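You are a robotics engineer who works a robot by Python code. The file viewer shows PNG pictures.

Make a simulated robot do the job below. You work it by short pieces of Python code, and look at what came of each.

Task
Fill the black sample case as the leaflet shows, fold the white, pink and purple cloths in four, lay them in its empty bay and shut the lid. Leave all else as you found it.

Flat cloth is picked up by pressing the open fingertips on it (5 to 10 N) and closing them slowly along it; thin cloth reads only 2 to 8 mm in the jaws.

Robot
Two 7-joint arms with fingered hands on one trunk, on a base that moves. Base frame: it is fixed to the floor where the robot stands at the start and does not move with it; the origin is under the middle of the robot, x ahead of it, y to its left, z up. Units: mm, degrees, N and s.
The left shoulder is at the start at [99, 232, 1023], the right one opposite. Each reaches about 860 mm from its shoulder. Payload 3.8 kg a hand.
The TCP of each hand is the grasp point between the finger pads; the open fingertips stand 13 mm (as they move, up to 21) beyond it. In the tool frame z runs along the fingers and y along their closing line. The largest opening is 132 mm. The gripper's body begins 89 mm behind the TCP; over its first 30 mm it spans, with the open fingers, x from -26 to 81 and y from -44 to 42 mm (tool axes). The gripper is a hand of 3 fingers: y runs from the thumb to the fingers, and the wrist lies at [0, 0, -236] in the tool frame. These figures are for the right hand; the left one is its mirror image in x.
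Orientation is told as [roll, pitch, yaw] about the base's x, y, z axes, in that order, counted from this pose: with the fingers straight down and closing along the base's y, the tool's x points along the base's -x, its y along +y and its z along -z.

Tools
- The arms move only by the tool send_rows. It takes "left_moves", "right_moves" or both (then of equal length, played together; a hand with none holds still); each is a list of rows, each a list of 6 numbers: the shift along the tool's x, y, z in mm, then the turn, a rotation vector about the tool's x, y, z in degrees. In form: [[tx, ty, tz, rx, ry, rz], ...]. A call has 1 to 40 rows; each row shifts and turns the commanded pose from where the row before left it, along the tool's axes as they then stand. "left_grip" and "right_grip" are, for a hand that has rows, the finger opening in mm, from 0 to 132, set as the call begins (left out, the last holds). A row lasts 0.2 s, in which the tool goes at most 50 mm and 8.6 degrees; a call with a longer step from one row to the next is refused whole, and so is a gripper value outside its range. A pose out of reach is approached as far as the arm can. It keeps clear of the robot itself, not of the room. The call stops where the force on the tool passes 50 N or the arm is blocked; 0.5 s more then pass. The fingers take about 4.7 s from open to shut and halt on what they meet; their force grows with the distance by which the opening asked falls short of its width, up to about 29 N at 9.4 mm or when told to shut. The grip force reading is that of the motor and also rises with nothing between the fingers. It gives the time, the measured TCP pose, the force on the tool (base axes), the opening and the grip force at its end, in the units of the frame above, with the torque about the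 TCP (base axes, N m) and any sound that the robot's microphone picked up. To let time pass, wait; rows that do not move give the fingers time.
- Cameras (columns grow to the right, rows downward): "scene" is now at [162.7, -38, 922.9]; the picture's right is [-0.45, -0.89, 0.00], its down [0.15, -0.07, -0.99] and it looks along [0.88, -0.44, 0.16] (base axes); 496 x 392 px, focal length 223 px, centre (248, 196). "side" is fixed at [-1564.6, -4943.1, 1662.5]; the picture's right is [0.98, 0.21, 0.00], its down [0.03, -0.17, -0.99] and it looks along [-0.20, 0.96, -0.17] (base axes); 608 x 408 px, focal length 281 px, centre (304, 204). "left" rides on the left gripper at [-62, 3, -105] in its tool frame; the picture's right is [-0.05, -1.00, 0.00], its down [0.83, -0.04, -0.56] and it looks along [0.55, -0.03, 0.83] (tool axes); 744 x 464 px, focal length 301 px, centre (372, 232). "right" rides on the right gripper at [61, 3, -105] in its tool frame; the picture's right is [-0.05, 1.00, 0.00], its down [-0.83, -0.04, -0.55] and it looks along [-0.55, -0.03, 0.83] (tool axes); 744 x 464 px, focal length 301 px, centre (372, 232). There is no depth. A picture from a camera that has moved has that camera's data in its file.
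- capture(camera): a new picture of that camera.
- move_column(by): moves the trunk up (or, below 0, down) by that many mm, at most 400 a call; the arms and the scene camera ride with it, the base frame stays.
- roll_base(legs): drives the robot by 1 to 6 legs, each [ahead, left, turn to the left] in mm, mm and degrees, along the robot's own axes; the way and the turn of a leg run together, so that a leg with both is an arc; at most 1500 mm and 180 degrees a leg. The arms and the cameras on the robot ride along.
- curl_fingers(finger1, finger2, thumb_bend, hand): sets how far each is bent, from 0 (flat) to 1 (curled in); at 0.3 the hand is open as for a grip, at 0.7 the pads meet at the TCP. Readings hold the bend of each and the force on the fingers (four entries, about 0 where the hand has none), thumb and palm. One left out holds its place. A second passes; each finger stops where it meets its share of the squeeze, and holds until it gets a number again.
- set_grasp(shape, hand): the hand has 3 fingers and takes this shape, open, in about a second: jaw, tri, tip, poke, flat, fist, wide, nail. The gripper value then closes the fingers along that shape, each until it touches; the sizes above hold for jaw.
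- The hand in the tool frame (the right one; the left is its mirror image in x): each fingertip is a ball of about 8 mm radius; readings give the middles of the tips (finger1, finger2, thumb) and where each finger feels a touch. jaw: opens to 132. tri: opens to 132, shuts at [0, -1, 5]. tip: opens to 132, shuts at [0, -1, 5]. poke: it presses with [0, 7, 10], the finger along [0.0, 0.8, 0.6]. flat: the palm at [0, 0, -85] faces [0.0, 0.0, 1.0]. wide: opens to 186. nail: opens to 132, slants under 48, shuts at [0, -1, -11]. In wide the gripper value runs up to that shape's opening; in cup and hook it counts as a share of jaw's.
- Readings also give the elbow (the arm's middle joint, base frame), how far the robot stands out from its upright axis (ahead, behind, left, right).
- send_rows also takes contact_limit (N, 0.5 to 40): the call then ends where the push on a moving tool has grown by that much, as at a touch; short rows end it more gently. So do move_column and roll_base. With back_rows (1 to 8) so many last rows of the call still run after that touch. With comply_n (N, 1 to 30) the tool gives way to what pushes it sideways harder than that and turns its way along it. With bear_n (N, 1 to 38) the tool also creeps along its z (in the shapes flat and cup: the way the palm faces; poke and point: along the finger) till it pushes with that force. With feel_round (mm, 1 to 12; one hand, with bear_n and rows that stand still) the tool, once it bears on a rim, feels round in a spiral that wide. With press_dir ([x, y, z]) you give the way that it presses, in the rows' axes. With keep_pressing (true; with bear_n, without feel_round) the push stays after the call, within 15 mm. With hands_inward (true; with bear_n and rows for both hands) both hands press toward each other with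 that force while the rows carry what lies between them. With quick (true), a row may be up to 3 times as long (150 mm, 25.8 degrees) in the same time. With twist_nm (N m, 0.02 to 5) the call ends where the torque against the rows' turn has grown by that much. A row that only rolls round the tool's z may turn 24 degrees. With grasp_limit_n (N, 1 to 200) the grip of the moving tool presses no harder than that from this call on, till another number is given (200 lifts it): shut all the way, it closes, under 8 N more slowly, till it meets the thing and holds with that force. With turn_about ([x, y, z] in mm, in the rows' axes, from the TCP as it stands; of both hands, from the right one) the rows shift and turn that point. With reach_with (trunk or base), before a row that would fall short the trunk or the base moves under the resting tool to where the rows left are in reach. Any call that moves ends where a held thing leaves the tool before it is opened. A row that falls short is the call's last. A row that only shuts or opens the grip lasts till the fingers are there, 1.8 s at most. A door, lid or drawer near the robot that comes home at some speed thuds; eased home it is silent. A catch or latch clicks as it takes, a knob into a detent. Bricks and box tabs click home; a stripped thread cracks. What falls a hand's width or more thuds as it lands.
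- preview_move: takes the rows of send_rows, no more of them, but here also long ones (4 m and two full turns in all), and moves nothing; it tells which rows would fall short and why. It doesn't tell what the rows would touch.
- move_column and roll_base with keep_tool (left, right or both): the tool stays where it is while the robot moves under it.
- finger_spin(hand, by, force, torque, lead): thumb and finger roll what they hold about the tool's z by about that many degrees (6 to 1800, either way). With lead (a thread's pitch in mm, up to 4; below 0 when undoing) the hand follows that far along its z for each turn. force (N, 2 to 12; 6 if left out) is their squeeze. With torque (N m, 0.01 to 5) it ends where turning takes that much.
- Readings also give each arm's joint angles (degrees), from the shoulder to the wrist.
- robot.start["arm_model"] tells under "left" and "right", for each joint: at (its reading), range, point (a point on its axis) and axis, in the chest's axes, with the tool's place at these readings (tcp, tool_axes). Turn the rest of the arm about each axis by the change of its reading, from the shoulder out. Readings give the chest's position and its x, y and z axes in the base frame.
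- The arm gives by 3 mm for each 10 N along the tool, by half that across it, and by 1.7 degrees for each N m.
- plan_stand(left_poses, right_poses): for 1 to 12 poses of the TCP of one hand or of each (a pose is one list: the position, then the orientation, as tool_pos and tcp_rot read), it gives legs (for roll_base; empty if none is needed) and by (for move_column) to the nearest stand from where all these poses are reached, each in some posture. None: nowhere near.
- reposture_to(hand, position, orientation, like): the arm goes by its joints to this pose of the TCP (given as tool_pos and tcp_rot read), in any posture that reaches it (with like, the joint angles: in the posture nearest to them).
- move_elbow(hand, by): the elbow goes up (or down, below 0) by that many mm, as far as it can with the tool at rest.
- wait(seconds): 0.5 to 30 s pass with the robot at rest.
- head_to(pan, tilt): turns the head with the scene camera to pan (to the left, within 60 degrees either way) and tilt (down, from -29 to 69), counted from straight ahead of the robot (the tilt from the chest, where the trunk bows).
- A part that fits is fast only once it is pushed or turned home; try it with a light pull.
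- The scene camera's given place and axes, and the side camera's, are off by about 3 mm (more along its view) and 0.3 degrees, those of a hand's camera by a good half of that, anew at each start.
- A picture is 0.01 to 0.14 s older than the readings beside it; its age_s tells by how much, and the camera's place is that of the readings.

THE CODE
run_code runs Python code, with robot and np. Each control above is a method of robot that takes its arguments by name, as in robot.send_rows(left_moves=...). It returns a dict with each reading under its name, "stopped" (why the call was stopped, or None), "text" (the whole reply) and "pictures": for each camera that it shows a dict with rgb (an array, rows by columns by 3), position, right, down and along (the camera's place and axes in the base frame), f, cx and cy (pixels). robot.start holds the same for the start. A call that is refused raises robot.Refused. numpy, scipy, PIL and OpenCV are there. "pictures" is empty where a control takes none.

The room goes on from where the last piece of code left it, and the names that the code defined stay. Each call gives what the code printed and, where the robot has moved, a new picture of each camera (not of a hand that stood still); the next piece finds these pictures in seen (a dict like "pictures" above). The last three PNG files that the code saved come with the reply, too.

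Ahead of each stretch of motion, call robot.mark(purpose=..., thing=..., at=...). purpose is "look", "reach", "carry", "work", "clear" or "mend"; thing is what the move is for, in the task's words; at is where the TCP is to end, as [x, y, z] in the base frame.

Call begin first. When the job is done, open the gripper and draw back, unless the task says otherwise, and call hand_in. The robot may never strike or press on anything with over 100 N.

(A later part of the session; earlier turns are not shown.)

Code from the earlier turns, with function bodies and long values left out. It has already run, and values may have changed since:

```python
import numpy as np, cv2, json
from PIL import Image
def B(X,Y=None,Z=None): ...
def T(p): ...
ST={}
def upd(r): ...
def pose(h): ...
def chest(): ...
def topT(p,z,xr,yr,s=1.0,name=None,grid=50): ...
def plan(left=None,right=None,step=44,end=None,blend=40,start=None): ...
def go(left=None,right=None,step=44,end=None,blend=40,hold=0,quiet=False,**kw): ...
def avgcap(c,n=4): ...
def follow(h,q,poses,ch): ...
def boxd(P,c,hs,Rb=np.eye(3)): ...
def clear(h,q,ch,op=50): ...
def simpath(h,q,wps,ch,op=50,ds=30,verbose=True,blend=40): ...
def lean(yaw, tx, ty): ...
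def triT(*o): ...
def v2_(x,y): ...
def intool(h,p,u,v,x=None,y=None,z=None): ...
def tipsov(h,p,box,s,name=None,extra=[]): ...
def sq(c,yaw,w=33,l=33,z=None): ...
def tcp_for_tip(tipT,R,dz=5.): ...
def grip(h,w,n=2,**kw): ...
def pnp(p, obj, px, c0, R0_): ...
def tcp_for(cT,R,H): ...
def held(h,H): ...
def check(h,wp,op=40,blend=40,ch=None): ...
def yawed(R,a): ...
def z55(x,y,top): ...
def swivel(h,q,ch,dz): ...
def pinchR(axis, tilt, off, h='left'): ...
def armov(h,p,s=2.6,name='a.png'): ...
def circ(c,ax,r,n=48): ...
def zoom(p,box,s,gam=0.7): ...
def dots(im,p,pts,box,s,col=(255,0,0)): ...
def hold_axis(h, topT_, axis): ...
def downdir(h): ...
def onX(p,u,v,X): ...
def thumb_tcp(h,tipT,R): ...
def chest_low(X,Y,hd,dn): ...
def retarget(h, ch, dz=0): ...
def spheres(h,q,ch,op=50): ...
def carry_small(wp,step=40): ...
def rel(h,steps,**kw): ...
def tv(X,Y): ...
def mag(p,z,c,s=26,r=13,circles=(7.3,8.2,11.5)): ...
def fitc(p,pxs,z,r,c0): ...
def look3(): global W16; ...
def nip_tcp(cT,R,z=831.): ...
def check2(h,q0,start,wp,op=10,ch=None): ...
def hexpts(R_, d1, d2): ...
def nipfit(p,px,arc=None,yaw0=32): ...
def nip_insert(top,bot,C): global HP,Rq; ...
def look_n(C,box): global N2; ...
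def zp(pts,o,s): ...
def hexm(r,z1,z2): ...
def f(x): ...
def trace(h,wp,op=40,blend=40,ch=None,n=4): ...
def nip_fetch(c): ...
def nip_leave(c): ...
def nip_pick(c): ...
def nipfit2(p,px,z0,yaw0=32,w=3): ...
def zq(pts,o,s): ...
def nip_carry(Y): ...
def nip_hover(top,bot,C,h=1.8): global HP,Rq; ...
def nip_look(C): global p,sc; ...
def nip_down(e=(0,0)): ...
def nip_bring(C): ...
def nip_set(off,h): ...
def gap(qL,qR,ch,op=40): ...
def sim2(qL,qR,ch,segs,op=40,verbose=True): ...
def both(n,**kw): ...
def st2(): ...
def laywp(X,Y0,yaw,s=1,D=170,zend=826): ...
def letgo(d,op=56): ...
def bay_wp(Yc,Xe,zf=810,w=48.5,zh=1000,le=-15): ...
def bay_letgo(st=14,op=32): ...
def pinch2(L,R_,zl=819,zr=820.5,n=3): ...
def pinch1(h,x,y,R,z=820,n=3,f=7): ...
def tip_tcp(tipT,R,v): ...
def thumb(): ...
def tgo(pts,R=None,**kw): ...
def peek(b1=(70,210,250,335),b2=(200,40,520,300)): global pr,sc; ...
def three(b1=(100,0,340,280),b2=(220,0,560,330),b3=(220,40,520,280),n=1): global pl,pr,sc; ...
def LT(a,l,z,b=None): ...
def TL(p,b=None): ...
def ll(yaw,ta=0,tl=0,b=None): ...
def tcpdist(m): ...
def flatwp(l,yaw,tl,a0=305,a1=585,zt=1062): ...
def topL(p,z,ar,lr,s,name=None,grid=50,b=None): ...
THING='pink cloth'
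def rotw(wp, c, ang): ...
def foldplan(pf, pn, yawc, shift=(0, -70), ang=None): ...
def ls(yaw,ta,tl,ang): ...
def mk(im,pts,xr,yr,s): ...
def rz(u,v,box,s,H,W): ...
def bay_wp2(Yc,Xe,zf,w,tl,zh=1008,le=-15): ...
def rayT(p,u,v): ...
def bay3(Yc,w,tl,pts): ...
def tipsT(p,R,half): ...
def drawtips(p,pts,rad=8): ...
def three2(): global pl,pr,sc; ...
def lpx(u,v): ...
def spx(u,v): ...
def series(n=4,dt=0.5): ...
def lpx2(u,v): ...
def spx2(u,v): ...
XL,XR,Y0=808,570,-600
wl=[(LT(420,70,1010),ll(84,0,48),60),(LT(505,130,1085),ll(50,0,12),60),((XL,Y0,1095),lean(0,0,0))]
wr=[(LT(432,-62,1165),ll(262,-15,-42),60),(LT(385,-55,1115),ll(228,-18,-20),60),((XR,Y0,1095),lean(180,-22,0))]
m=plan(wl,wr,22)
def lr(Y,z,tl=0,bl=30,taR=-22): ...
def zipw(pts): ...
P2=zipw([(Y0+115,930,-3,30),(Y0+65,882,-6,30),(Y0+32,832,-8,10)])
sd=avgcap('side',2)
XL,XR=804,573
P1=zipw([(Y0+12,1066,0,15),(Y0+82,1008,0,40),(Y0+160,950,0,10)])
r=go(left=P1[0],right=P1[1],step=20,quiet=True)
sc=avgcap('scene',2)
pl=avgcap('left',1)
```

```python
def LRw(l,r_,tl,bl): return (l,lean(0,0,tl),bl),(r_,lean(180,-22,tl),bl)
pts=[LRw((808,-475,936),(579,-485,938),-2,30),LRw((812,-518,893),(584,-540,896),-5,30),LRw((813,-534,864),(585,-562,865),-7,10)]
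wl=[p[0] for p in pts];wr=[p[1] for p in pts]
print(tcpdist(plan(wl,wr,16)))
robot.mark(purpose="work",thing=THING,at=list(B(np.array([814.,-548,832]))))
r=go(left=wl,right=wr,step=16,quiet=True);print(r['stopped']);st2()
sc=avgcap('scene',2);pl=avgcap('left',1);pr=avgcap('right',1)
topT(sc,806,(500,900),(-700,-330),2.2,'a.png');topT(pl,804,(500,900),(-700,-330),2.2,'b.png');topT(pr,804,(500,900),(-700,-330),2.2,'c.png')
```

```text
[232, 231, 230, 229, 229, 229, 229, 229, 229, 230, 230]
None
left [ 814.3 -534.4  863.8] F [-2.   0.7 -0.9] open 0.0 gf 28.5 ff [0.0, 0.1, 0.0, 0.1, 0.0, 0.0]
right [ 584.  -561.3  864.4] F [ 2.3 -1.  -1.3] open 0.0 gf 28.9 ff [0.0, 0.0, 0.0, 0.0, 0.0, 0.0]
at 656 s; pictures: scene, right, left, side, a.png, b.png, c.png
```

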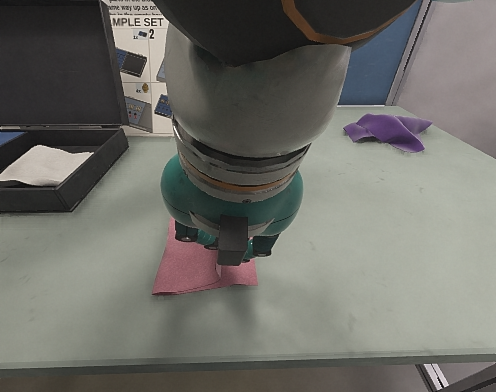

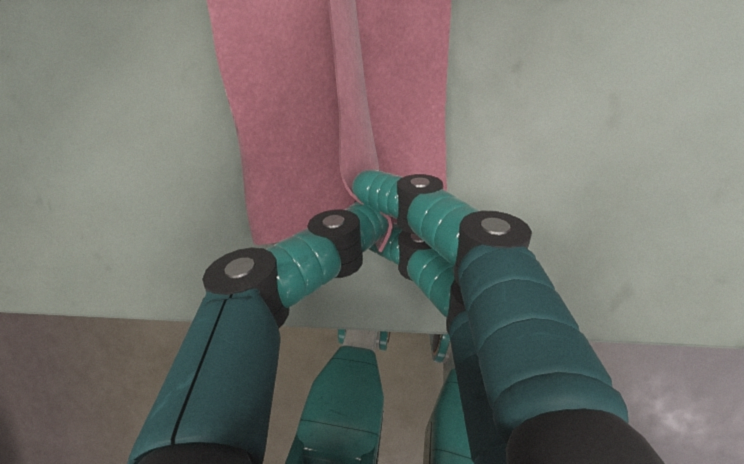

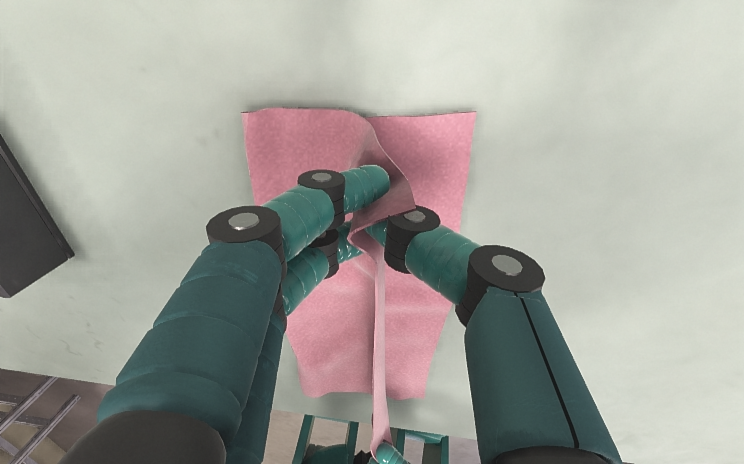

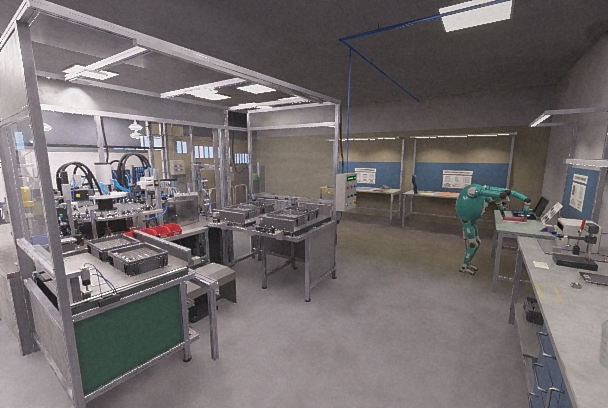

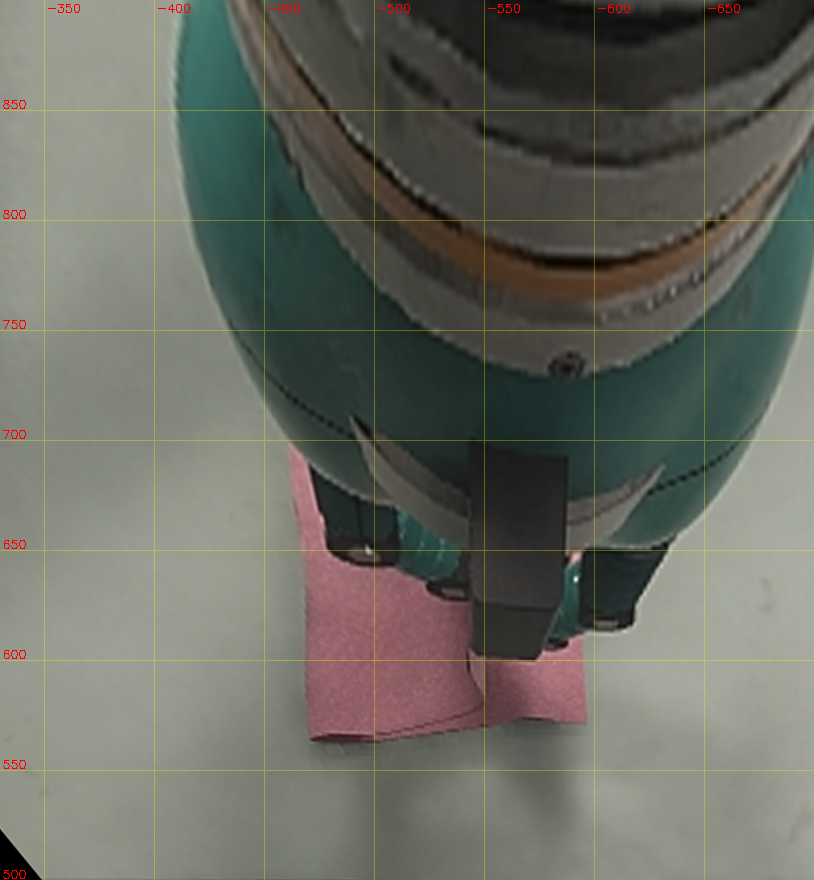

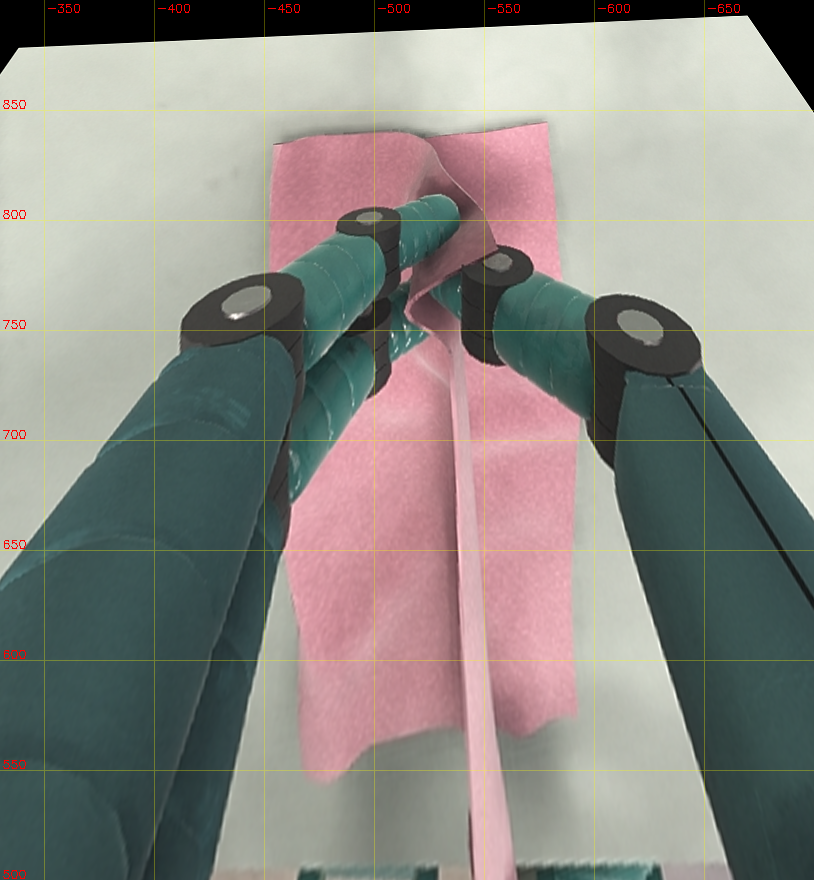

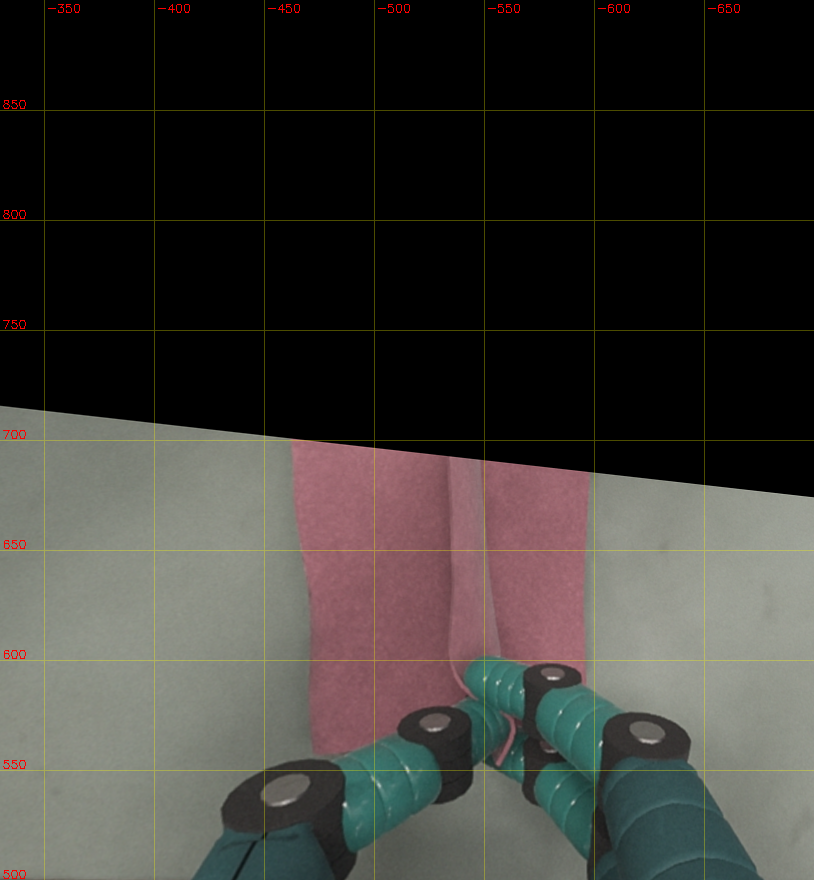

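```python
pts=[LRw((814,-553,843),(586,-579,843),-9,10),LRw((814,-563,829),(586,-589,829),-10,10)]
wl=[p[0] for p in pts];wr=[p[1] for p in pts]
sim2(ST['left_joint angles'],ST['right_joint angles'],chest(),[(wl,wr)],10)
r=go(left=wl,right=wr,step=14,quiet=True);print(r['stopped']);st2()
sc=avgcap('scene',1);pl=avgcap('left',1);pr=avgcap('right',1)
topT(pl,806,(500,900),(-700,-330),2.2,'b.png')
```

```text
gap (147, 'fore', 'cam')
   l err 0 mg 34 (14, 'table', 'fing') q [ 88  17 -88  39 -90  81 -40] elb [ 602 -409 1143]
   r err 0 mg 25 (10, 'table', 'fing') q [  85   31  -97  119 -134   67   20] elb [ 513 -906 1152]
None
left [ 813.8 -562.7  828.7] F [-0.7  1.2 -1.1] open 0.0 gf 29.2 ff [0.0, 0.1, 0.0, 0.1, 0.0, 0.0]
right [ 586.1 -589.1  830.2] F [ 1.3 -1.1 -1.7] open 0.0 gf 29.2 ff [0.1, 0.0, 0.0, 0.1, 0.0, 0.0]
at 659 s; pictures: scene, right, left, side, b.png
```

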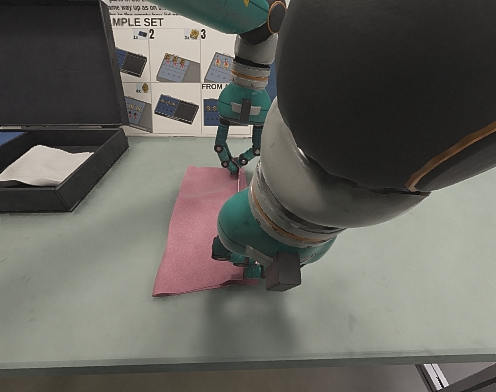

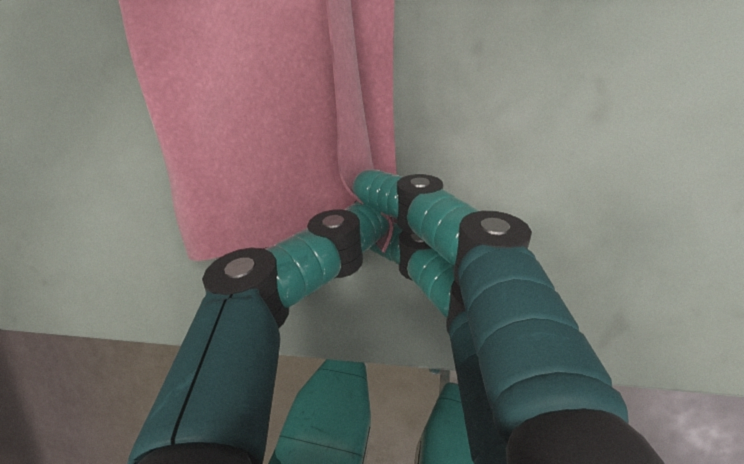

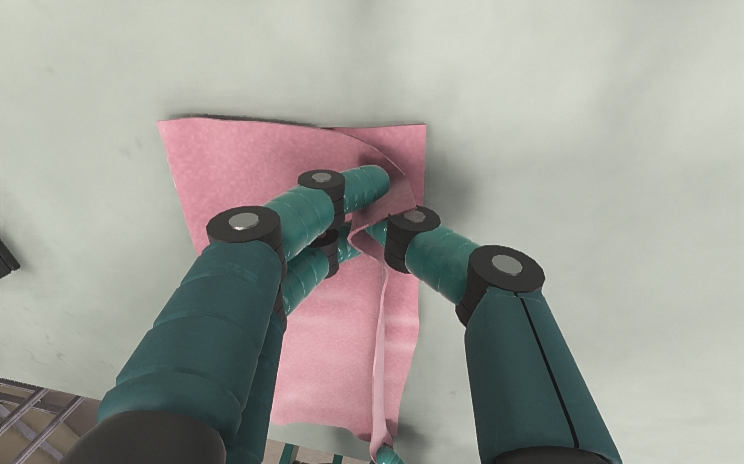

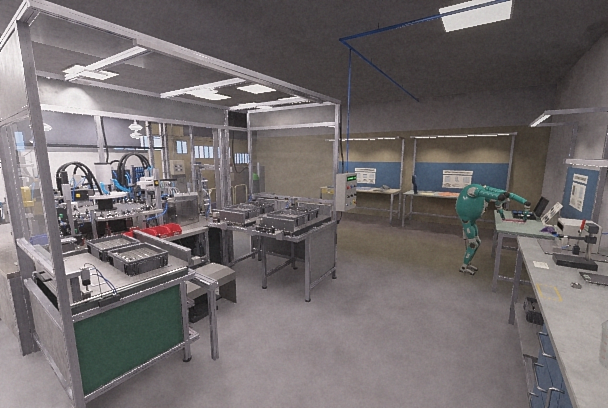

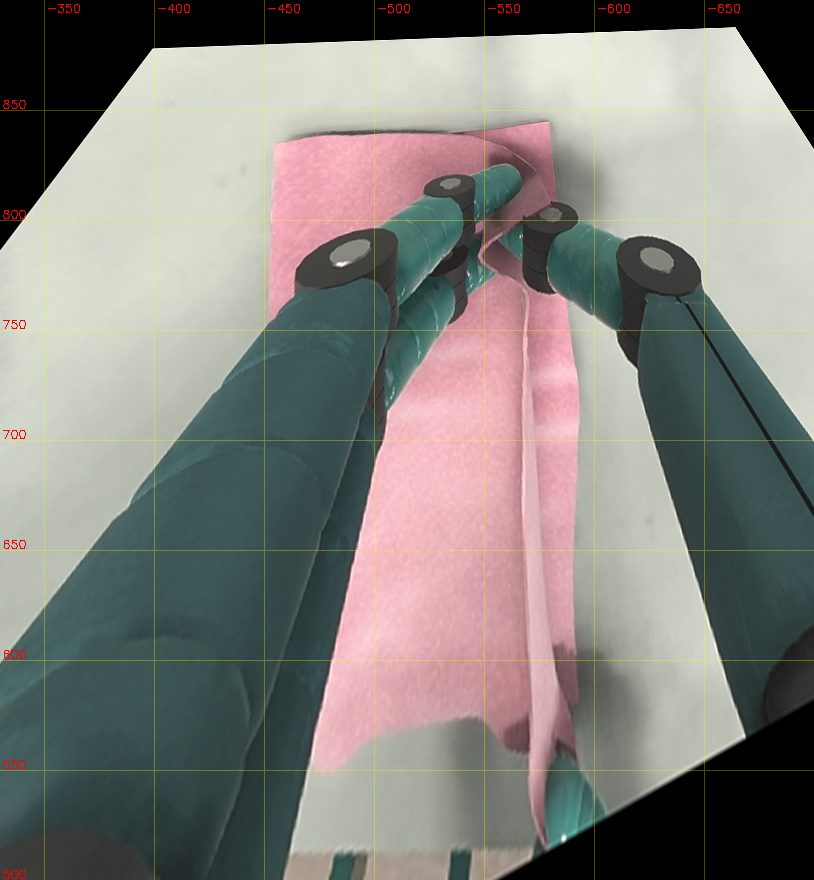

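```python
d=(0,-1,0)
robot.mark(purpose="clear",thing=THING,at=list(B(T(pose('left')[0])+np.array(d)*27+(0,0,30))))
r=letgo(d,op=44);print(r['stopped']);st2()
sc=avgcap('scene',3);pl=avgcap('left',2);pr=avgcap('right',2)
topT(sc,807,(500,900),(-700,-330),2.2,'a.png');topT(pl,806,(500,900),(-700,-330),2.2,'b.png')
```

```text
None
left [ 813.2 -589.8  857.8] F [-0.4  1.5 -1.3] open 44.0 gf 0.0 ff [0.0, 0.1, 0.1, 0.0, 0.0, 0.0]
right [ 584.5 -617.   860.2] F [ 0.5 -1.2 -1.3] open 45.3 gf 0.0 ff [0.0, 0.1, 0.1, 0.0, 0.0, 0.0]
at 661 s; pictures: scene, right, left, side, a.png, b.png
```

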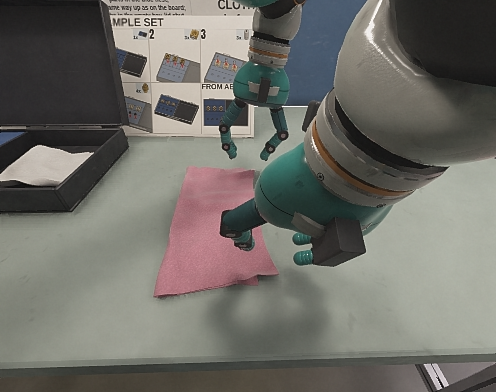

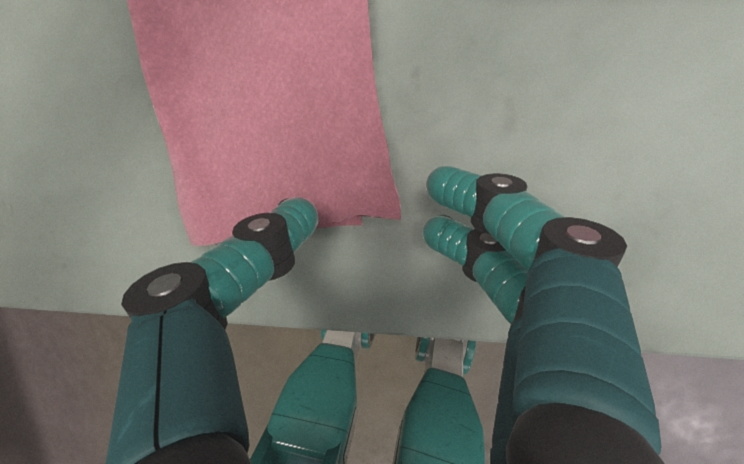

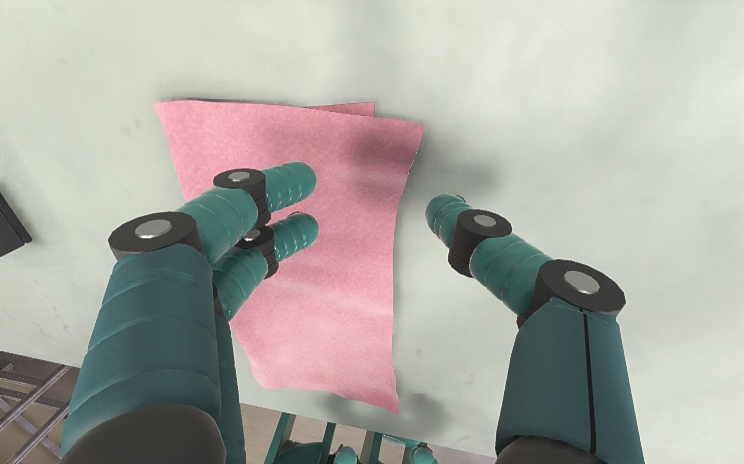

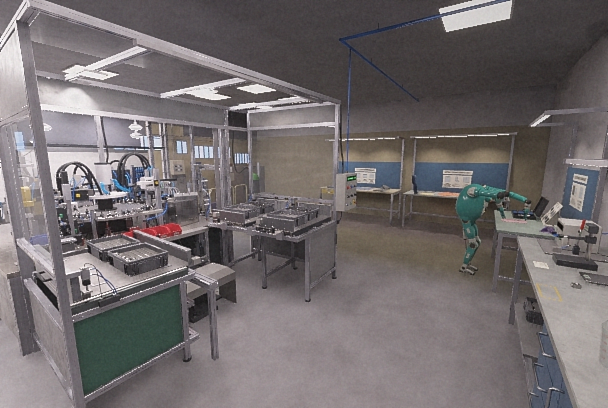

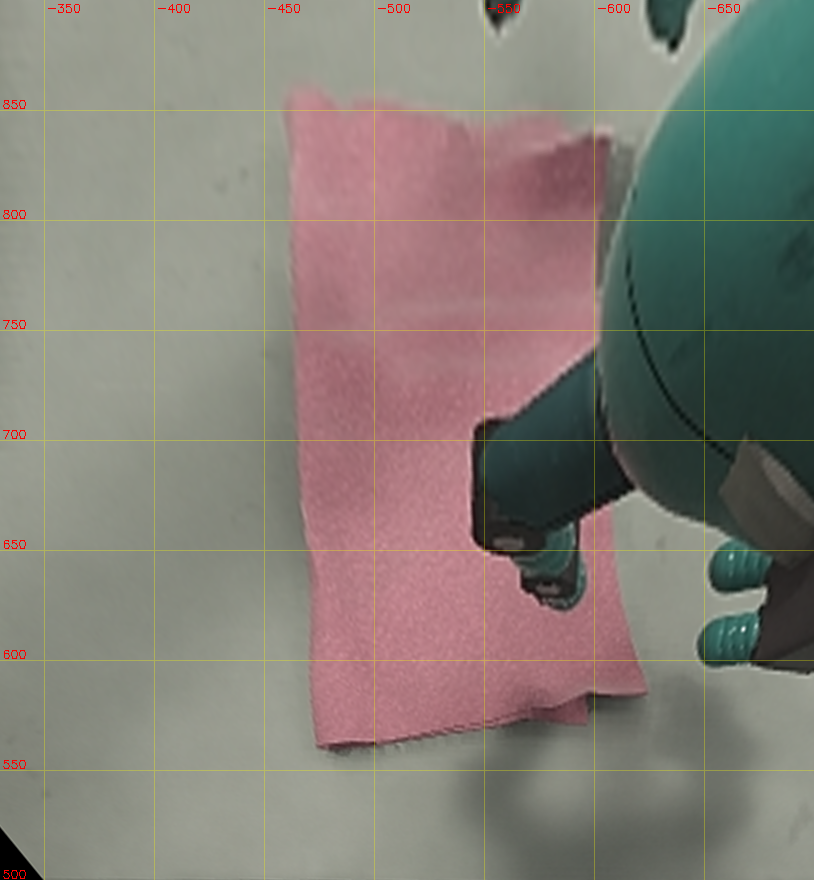

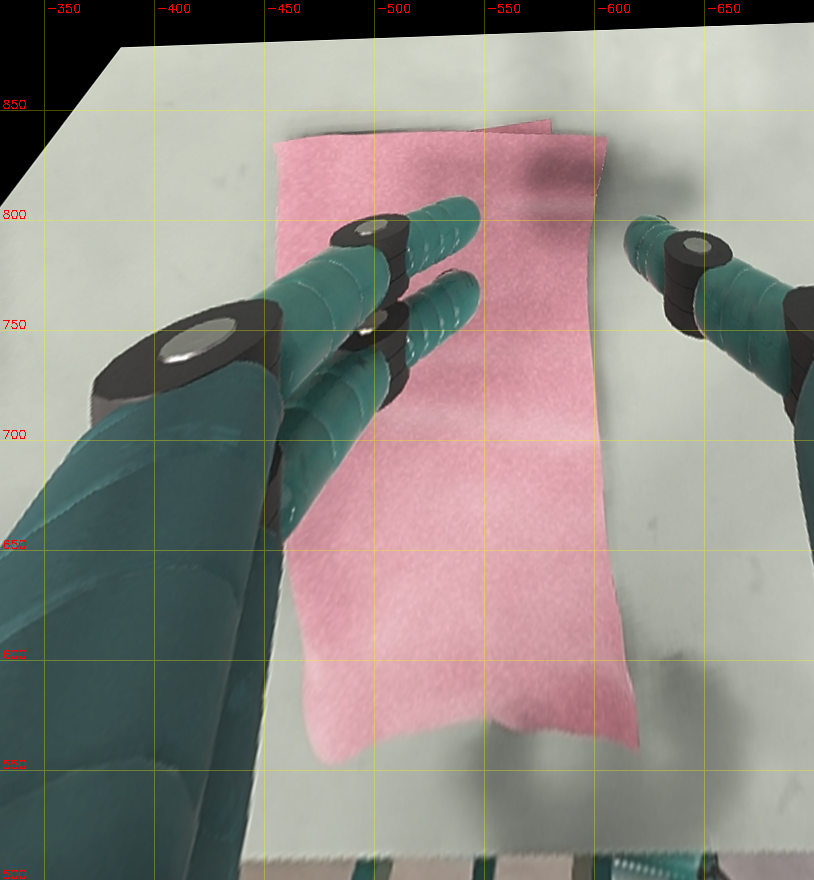

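```python
ya=3.5
pL=np.array([704.,-482,815]);pR=np.array([711.,-578,815])
RL=ls(90,0,1.5,ya);RR=ls(90,0,-1.5,ya)
wl=[((800,-520,885),ls(40,0,0,ya),50),((pL[0]+2,pL[1]+2,860),RL)]
wr=[((640,-630,890),ls(135,-10,-5,ya),50),((pR[0]-2,pR[1]-3,860),RR)]
q0=sim2(ST['left_joint angles'],ST['right_joint angles'],chest(),[(wl,wr),([(pL,RL)],[(pR,RR)])],54)
```

```text
gap (39, 'palm', 'palm')
   l err 0 mg 31 (42, 'table', 'fing') q [ 83  53 -86  99 -93  71  76] elb [ 595 -211 1186]
   r err 0 mg 21 (40, 'table', 'fing') q [ 89  17 -82  67 -92  78  55] elb [ 532 -820 1156]
gap (34, 'palm', 'palm')
   l err 0 mg 46 (2, 'table', 'fing') q [ 79  50 -88  96 -97  68  77] elb [ 596 -219 1161]
   r err 0 mg 36 (2, 'table', 'fing') q [ 86  13 -84  62 -94  74  53] elb [ 528 -807 1130]
at 661 s; pictures: none, as the robot has not moved
```

```python
robot.mark(purpose="reach",thing=THING,at=list(B(pL)))
r=go(left=wl,right=wr,step=40,end=14,left_grip=52,right_grip=52,quiet=True);print(r['stopped']);st2()
sc=avgcap('scene',3);pl=avgcap('left',2);pr=avgcap('right',2)
tips=tipsT(pL,RL,34)+tipsT(pR,RR,34)
xr,yr=(530,880),(-670,-400)
for p,n,z in((pl,'a.png',807),(pr,'b.png',806),(sc,'c.png',809)):
    Image.fromarray(mk(topT(p,z,xr,yr,2.4),tips,xr,yr,2.4)).save(n)
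```

```text
None
left [ 706.6 -480.4  860.7] F [-0.1  0.2  0. ] open 51.5 gf 0.0 ff [0.0, 0.0, 0.0, 0.1, 0.0, 0.0]
right [ 709.  -580.2  860.4] F [ 0.6 -0.8 -1.3] open 52.1 gf 0.2 ff [0.0, 0.0, 0.1, 0.0, 0.1, 0.0]
at 665 s; pictures: scene, right, left, side, a.png, b.png, c.png
```

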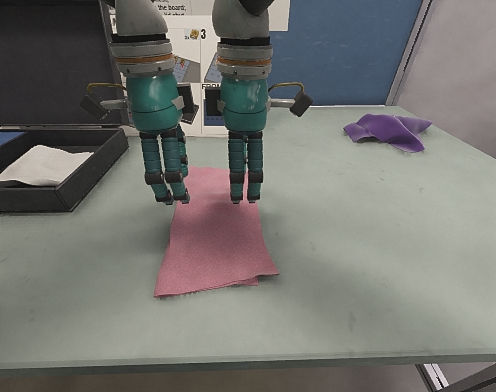

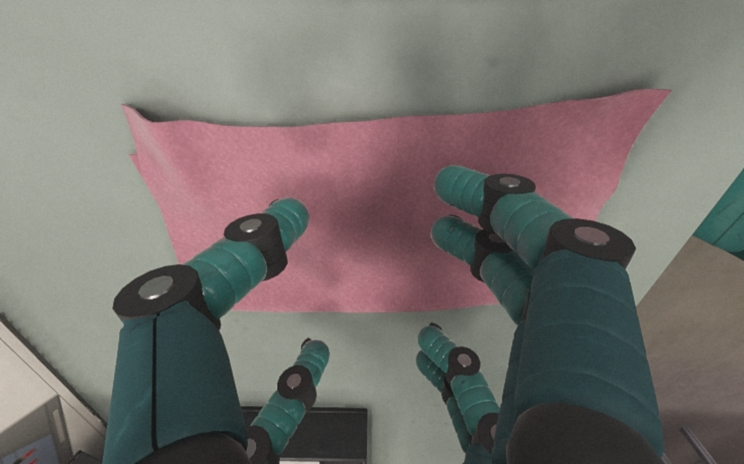

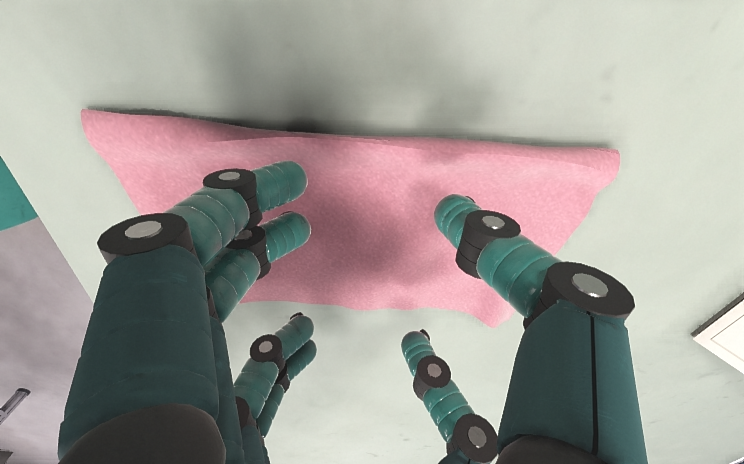

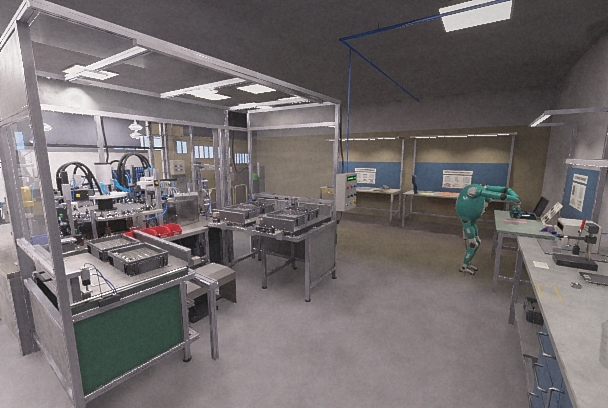

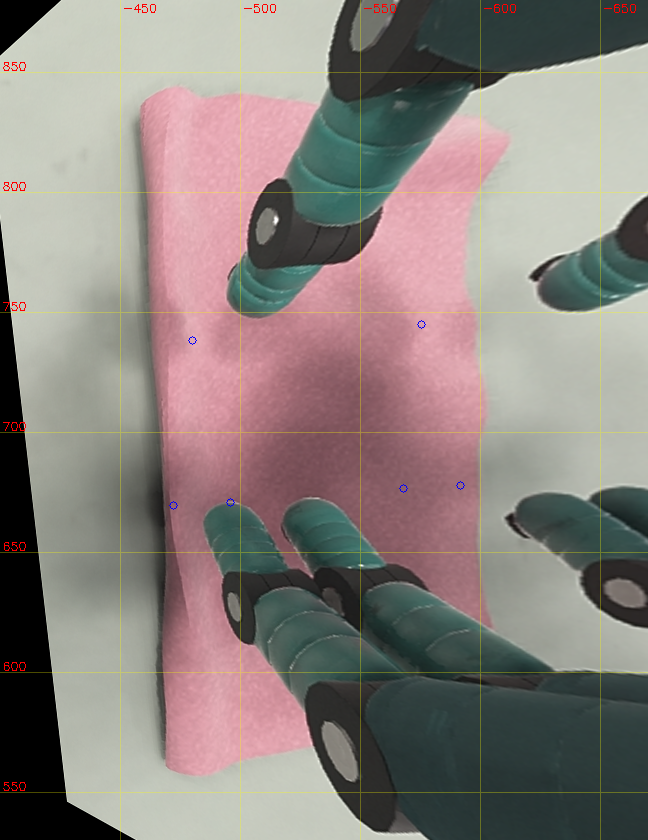

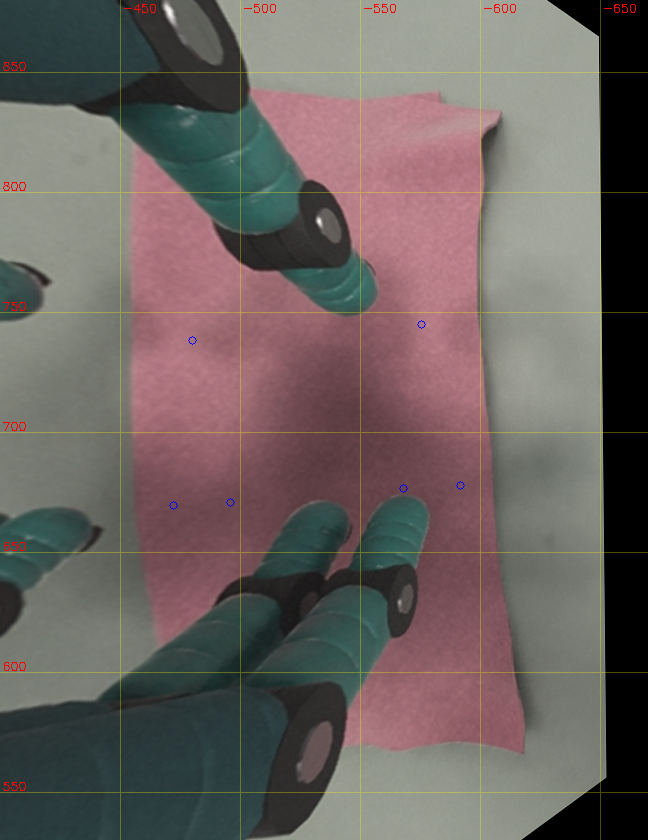

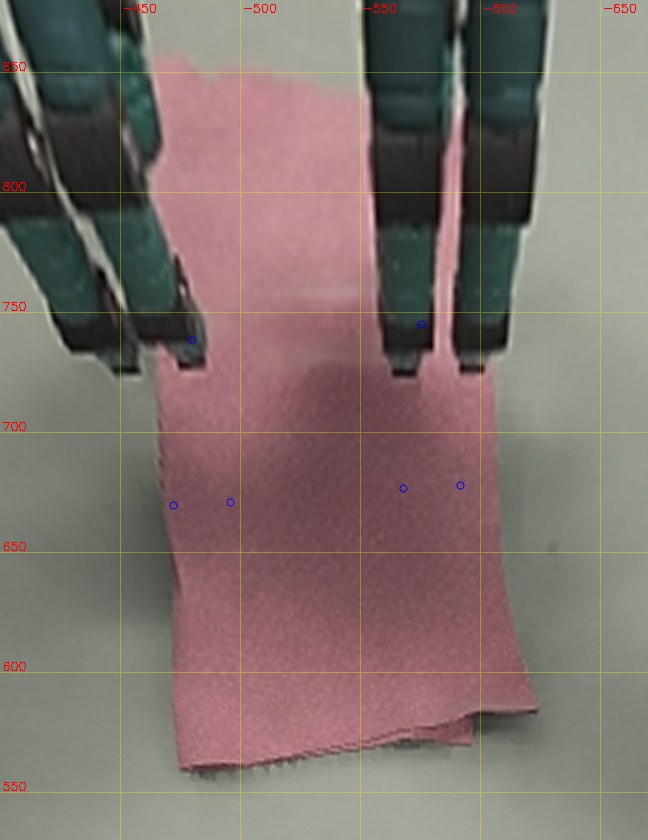

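```python
pL=np.array([700.,-485,815]);pR=np.array([705.,-575,815])
r=go(left=[((pL[0],pL[1],845),RL,10),((pL[0],pL[1],819),RL)],right=[((pR[0],pR[1],846),RR,10),((pR[0],pR[1],820),RR)],step=14,quiet=True);print(r['stopped']);st2()
robot.mark(purpose="work",thing=THING,at=list(B(pL)))
r=both(4,bear_n=6);st2()
r=both(2,bear_n=6,left_grip=40,right_grip=40);st2();print(ST['left_fingertips'],ST['right_fingertips'])
pr=avgcap('right',1);pl=avgcap('left',1)
Image.fromarray(zoom(pr,(200,60,540,380),2.6,0.9)).rotate(180).save('b.png');Image.fromarray(zoom(pl,(200,100,540,420),2.6,1.2)).rotate(180).save('a.png')
```

```text
None
left [ 700.  -484.2  819.4] F [-0.3  0.3  0. ] open 51.5 gf 0.1 ff [0.0, 0.0, 0.0, 0.0, 0.0, 0.0]
right [ 705.  -575.5  820.1] F [ 0.5 -0.9 -1.3] open 52.1 gf 0.1 ff [0.0, 0.0, 0.0, 0.1, 0.0, 0.0]
left [ 699.3 -484.3  814.2] F [-0.7  1.6  8.5] open 51.8 gf 0.0 ff [0.1, 0.0, 0.1, 0.0, 0.1, 0.1]
right [ 705.2 -575.   816.8] F [ 0.6 -2.7  8.7] open 52.7 gf 0.0 ff [0.1, 0.0, 0.0, 0.0, 0.1, 0.0]
left [ 699.7 -484.9  813.5] F [-0.3  0.5  0.9] open 22.0 gf 3.8 ff [0.0, 0.0, 0.1, 0.1, 0.0, 0.0]
right [ 705.4 -575.1  815.1] F [-0.3 -0.6  1.4] open 21.7 gf 4.2 ff [0.0, 0.0, 0.0, 0.1, 0.1, 0.0]
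[[-12.0, 15.8, 3.4], [11.5, 14.9, 3.4], [0.0, -12.6, 0.3]] [[11.4, 15.4, 2.6], [-12.7, 13.7, 2.4], [-0.1, -13.2, 1.2]]
at 669 s; pictures: scene, right, left, side, b.png, a.png
```

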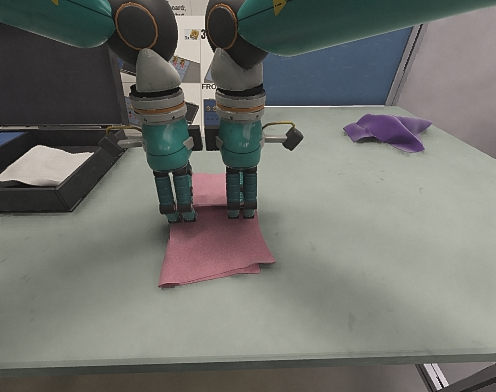

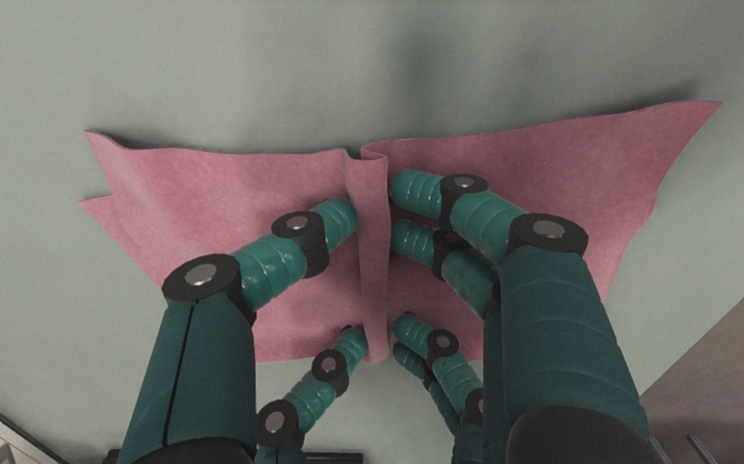

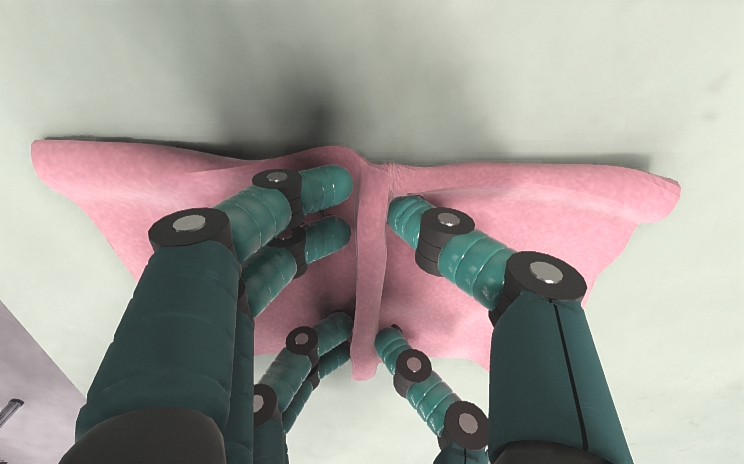

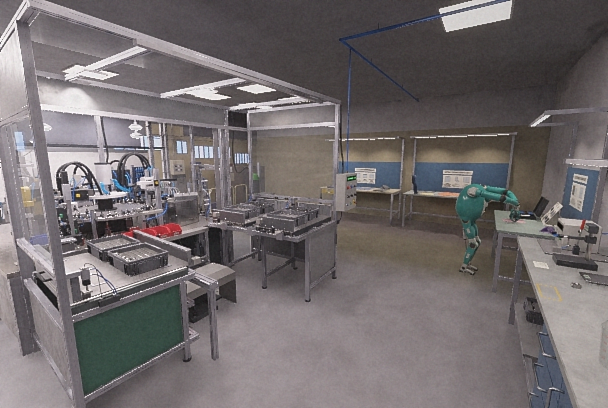

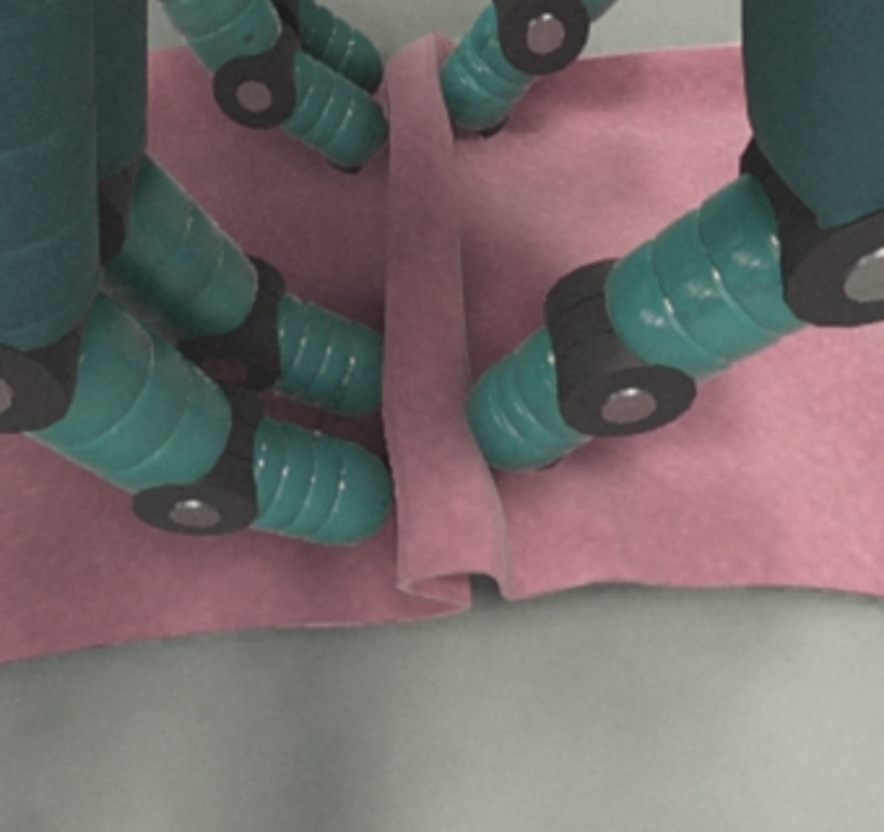

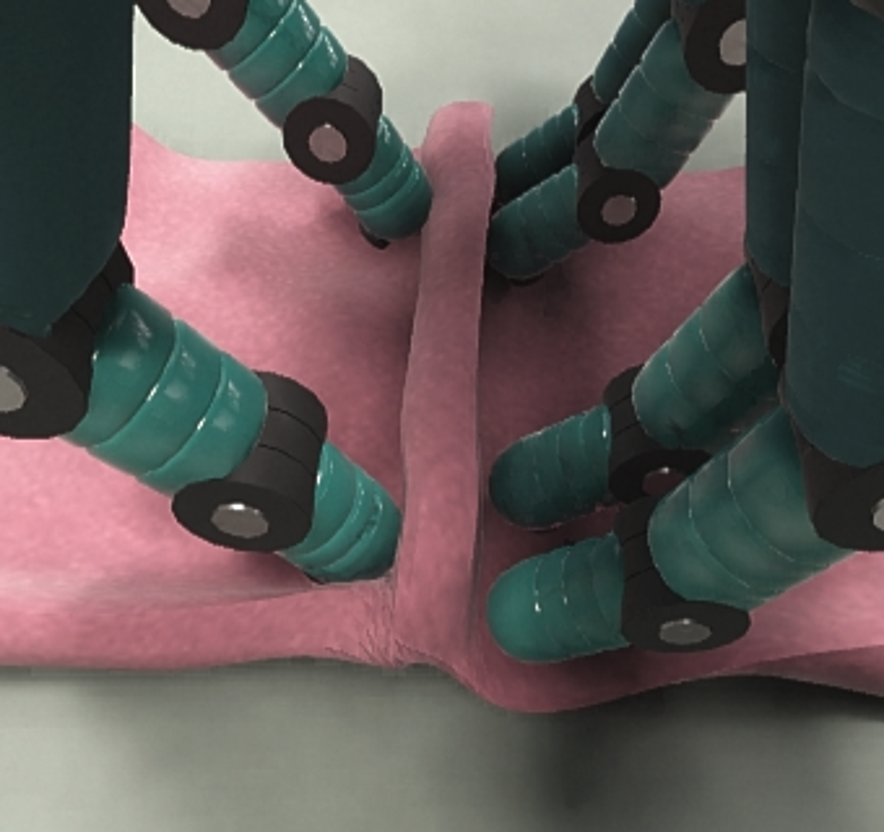

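```python
r=both(3,bear_n=4,left_grip=0,right_grip=0);print(r['stopped'],r['t']);st2();print(ST['left_fingertips'],ST['right_fingertips'])
pr=avgcap('right',1);pl=avgcap('left',1)
Image.fromarray(zoom(pr,(200,60,540,380),2.6,0.9)).rotate(180).save('b.png');Image.fromarray(zoom(pl,(200,100,540,420),2.6,1.2)).rotate(180).save('a.png')
```

```text
None 670.8
left [ 699.3 -485.3  813.1] F [-0.6 -0.7  4.6] open 13.0 gf 29.0 ff [0.1, 0.0, 0.0, 0.0, 0.0, 0.1]
right [ 705.1 -574.1  814.7] F [-0.5  0.9  3.7] open 11.5 gf 29.2 ff [0.1, 0.0, 0.0, 0.1, 0.0, 0.1]
[[-11.5, 10.2, 2.7], [12.1, 8.9, 3.2], [-0.2, -6.5, -0.8]] [[12.1, 8.9, 1.8], [-12.1, 7.7, 2.7], [0.1, -7.0, 0.0]]
at 671 s; pictures: scene, right, left, side, b.png, a.png
```

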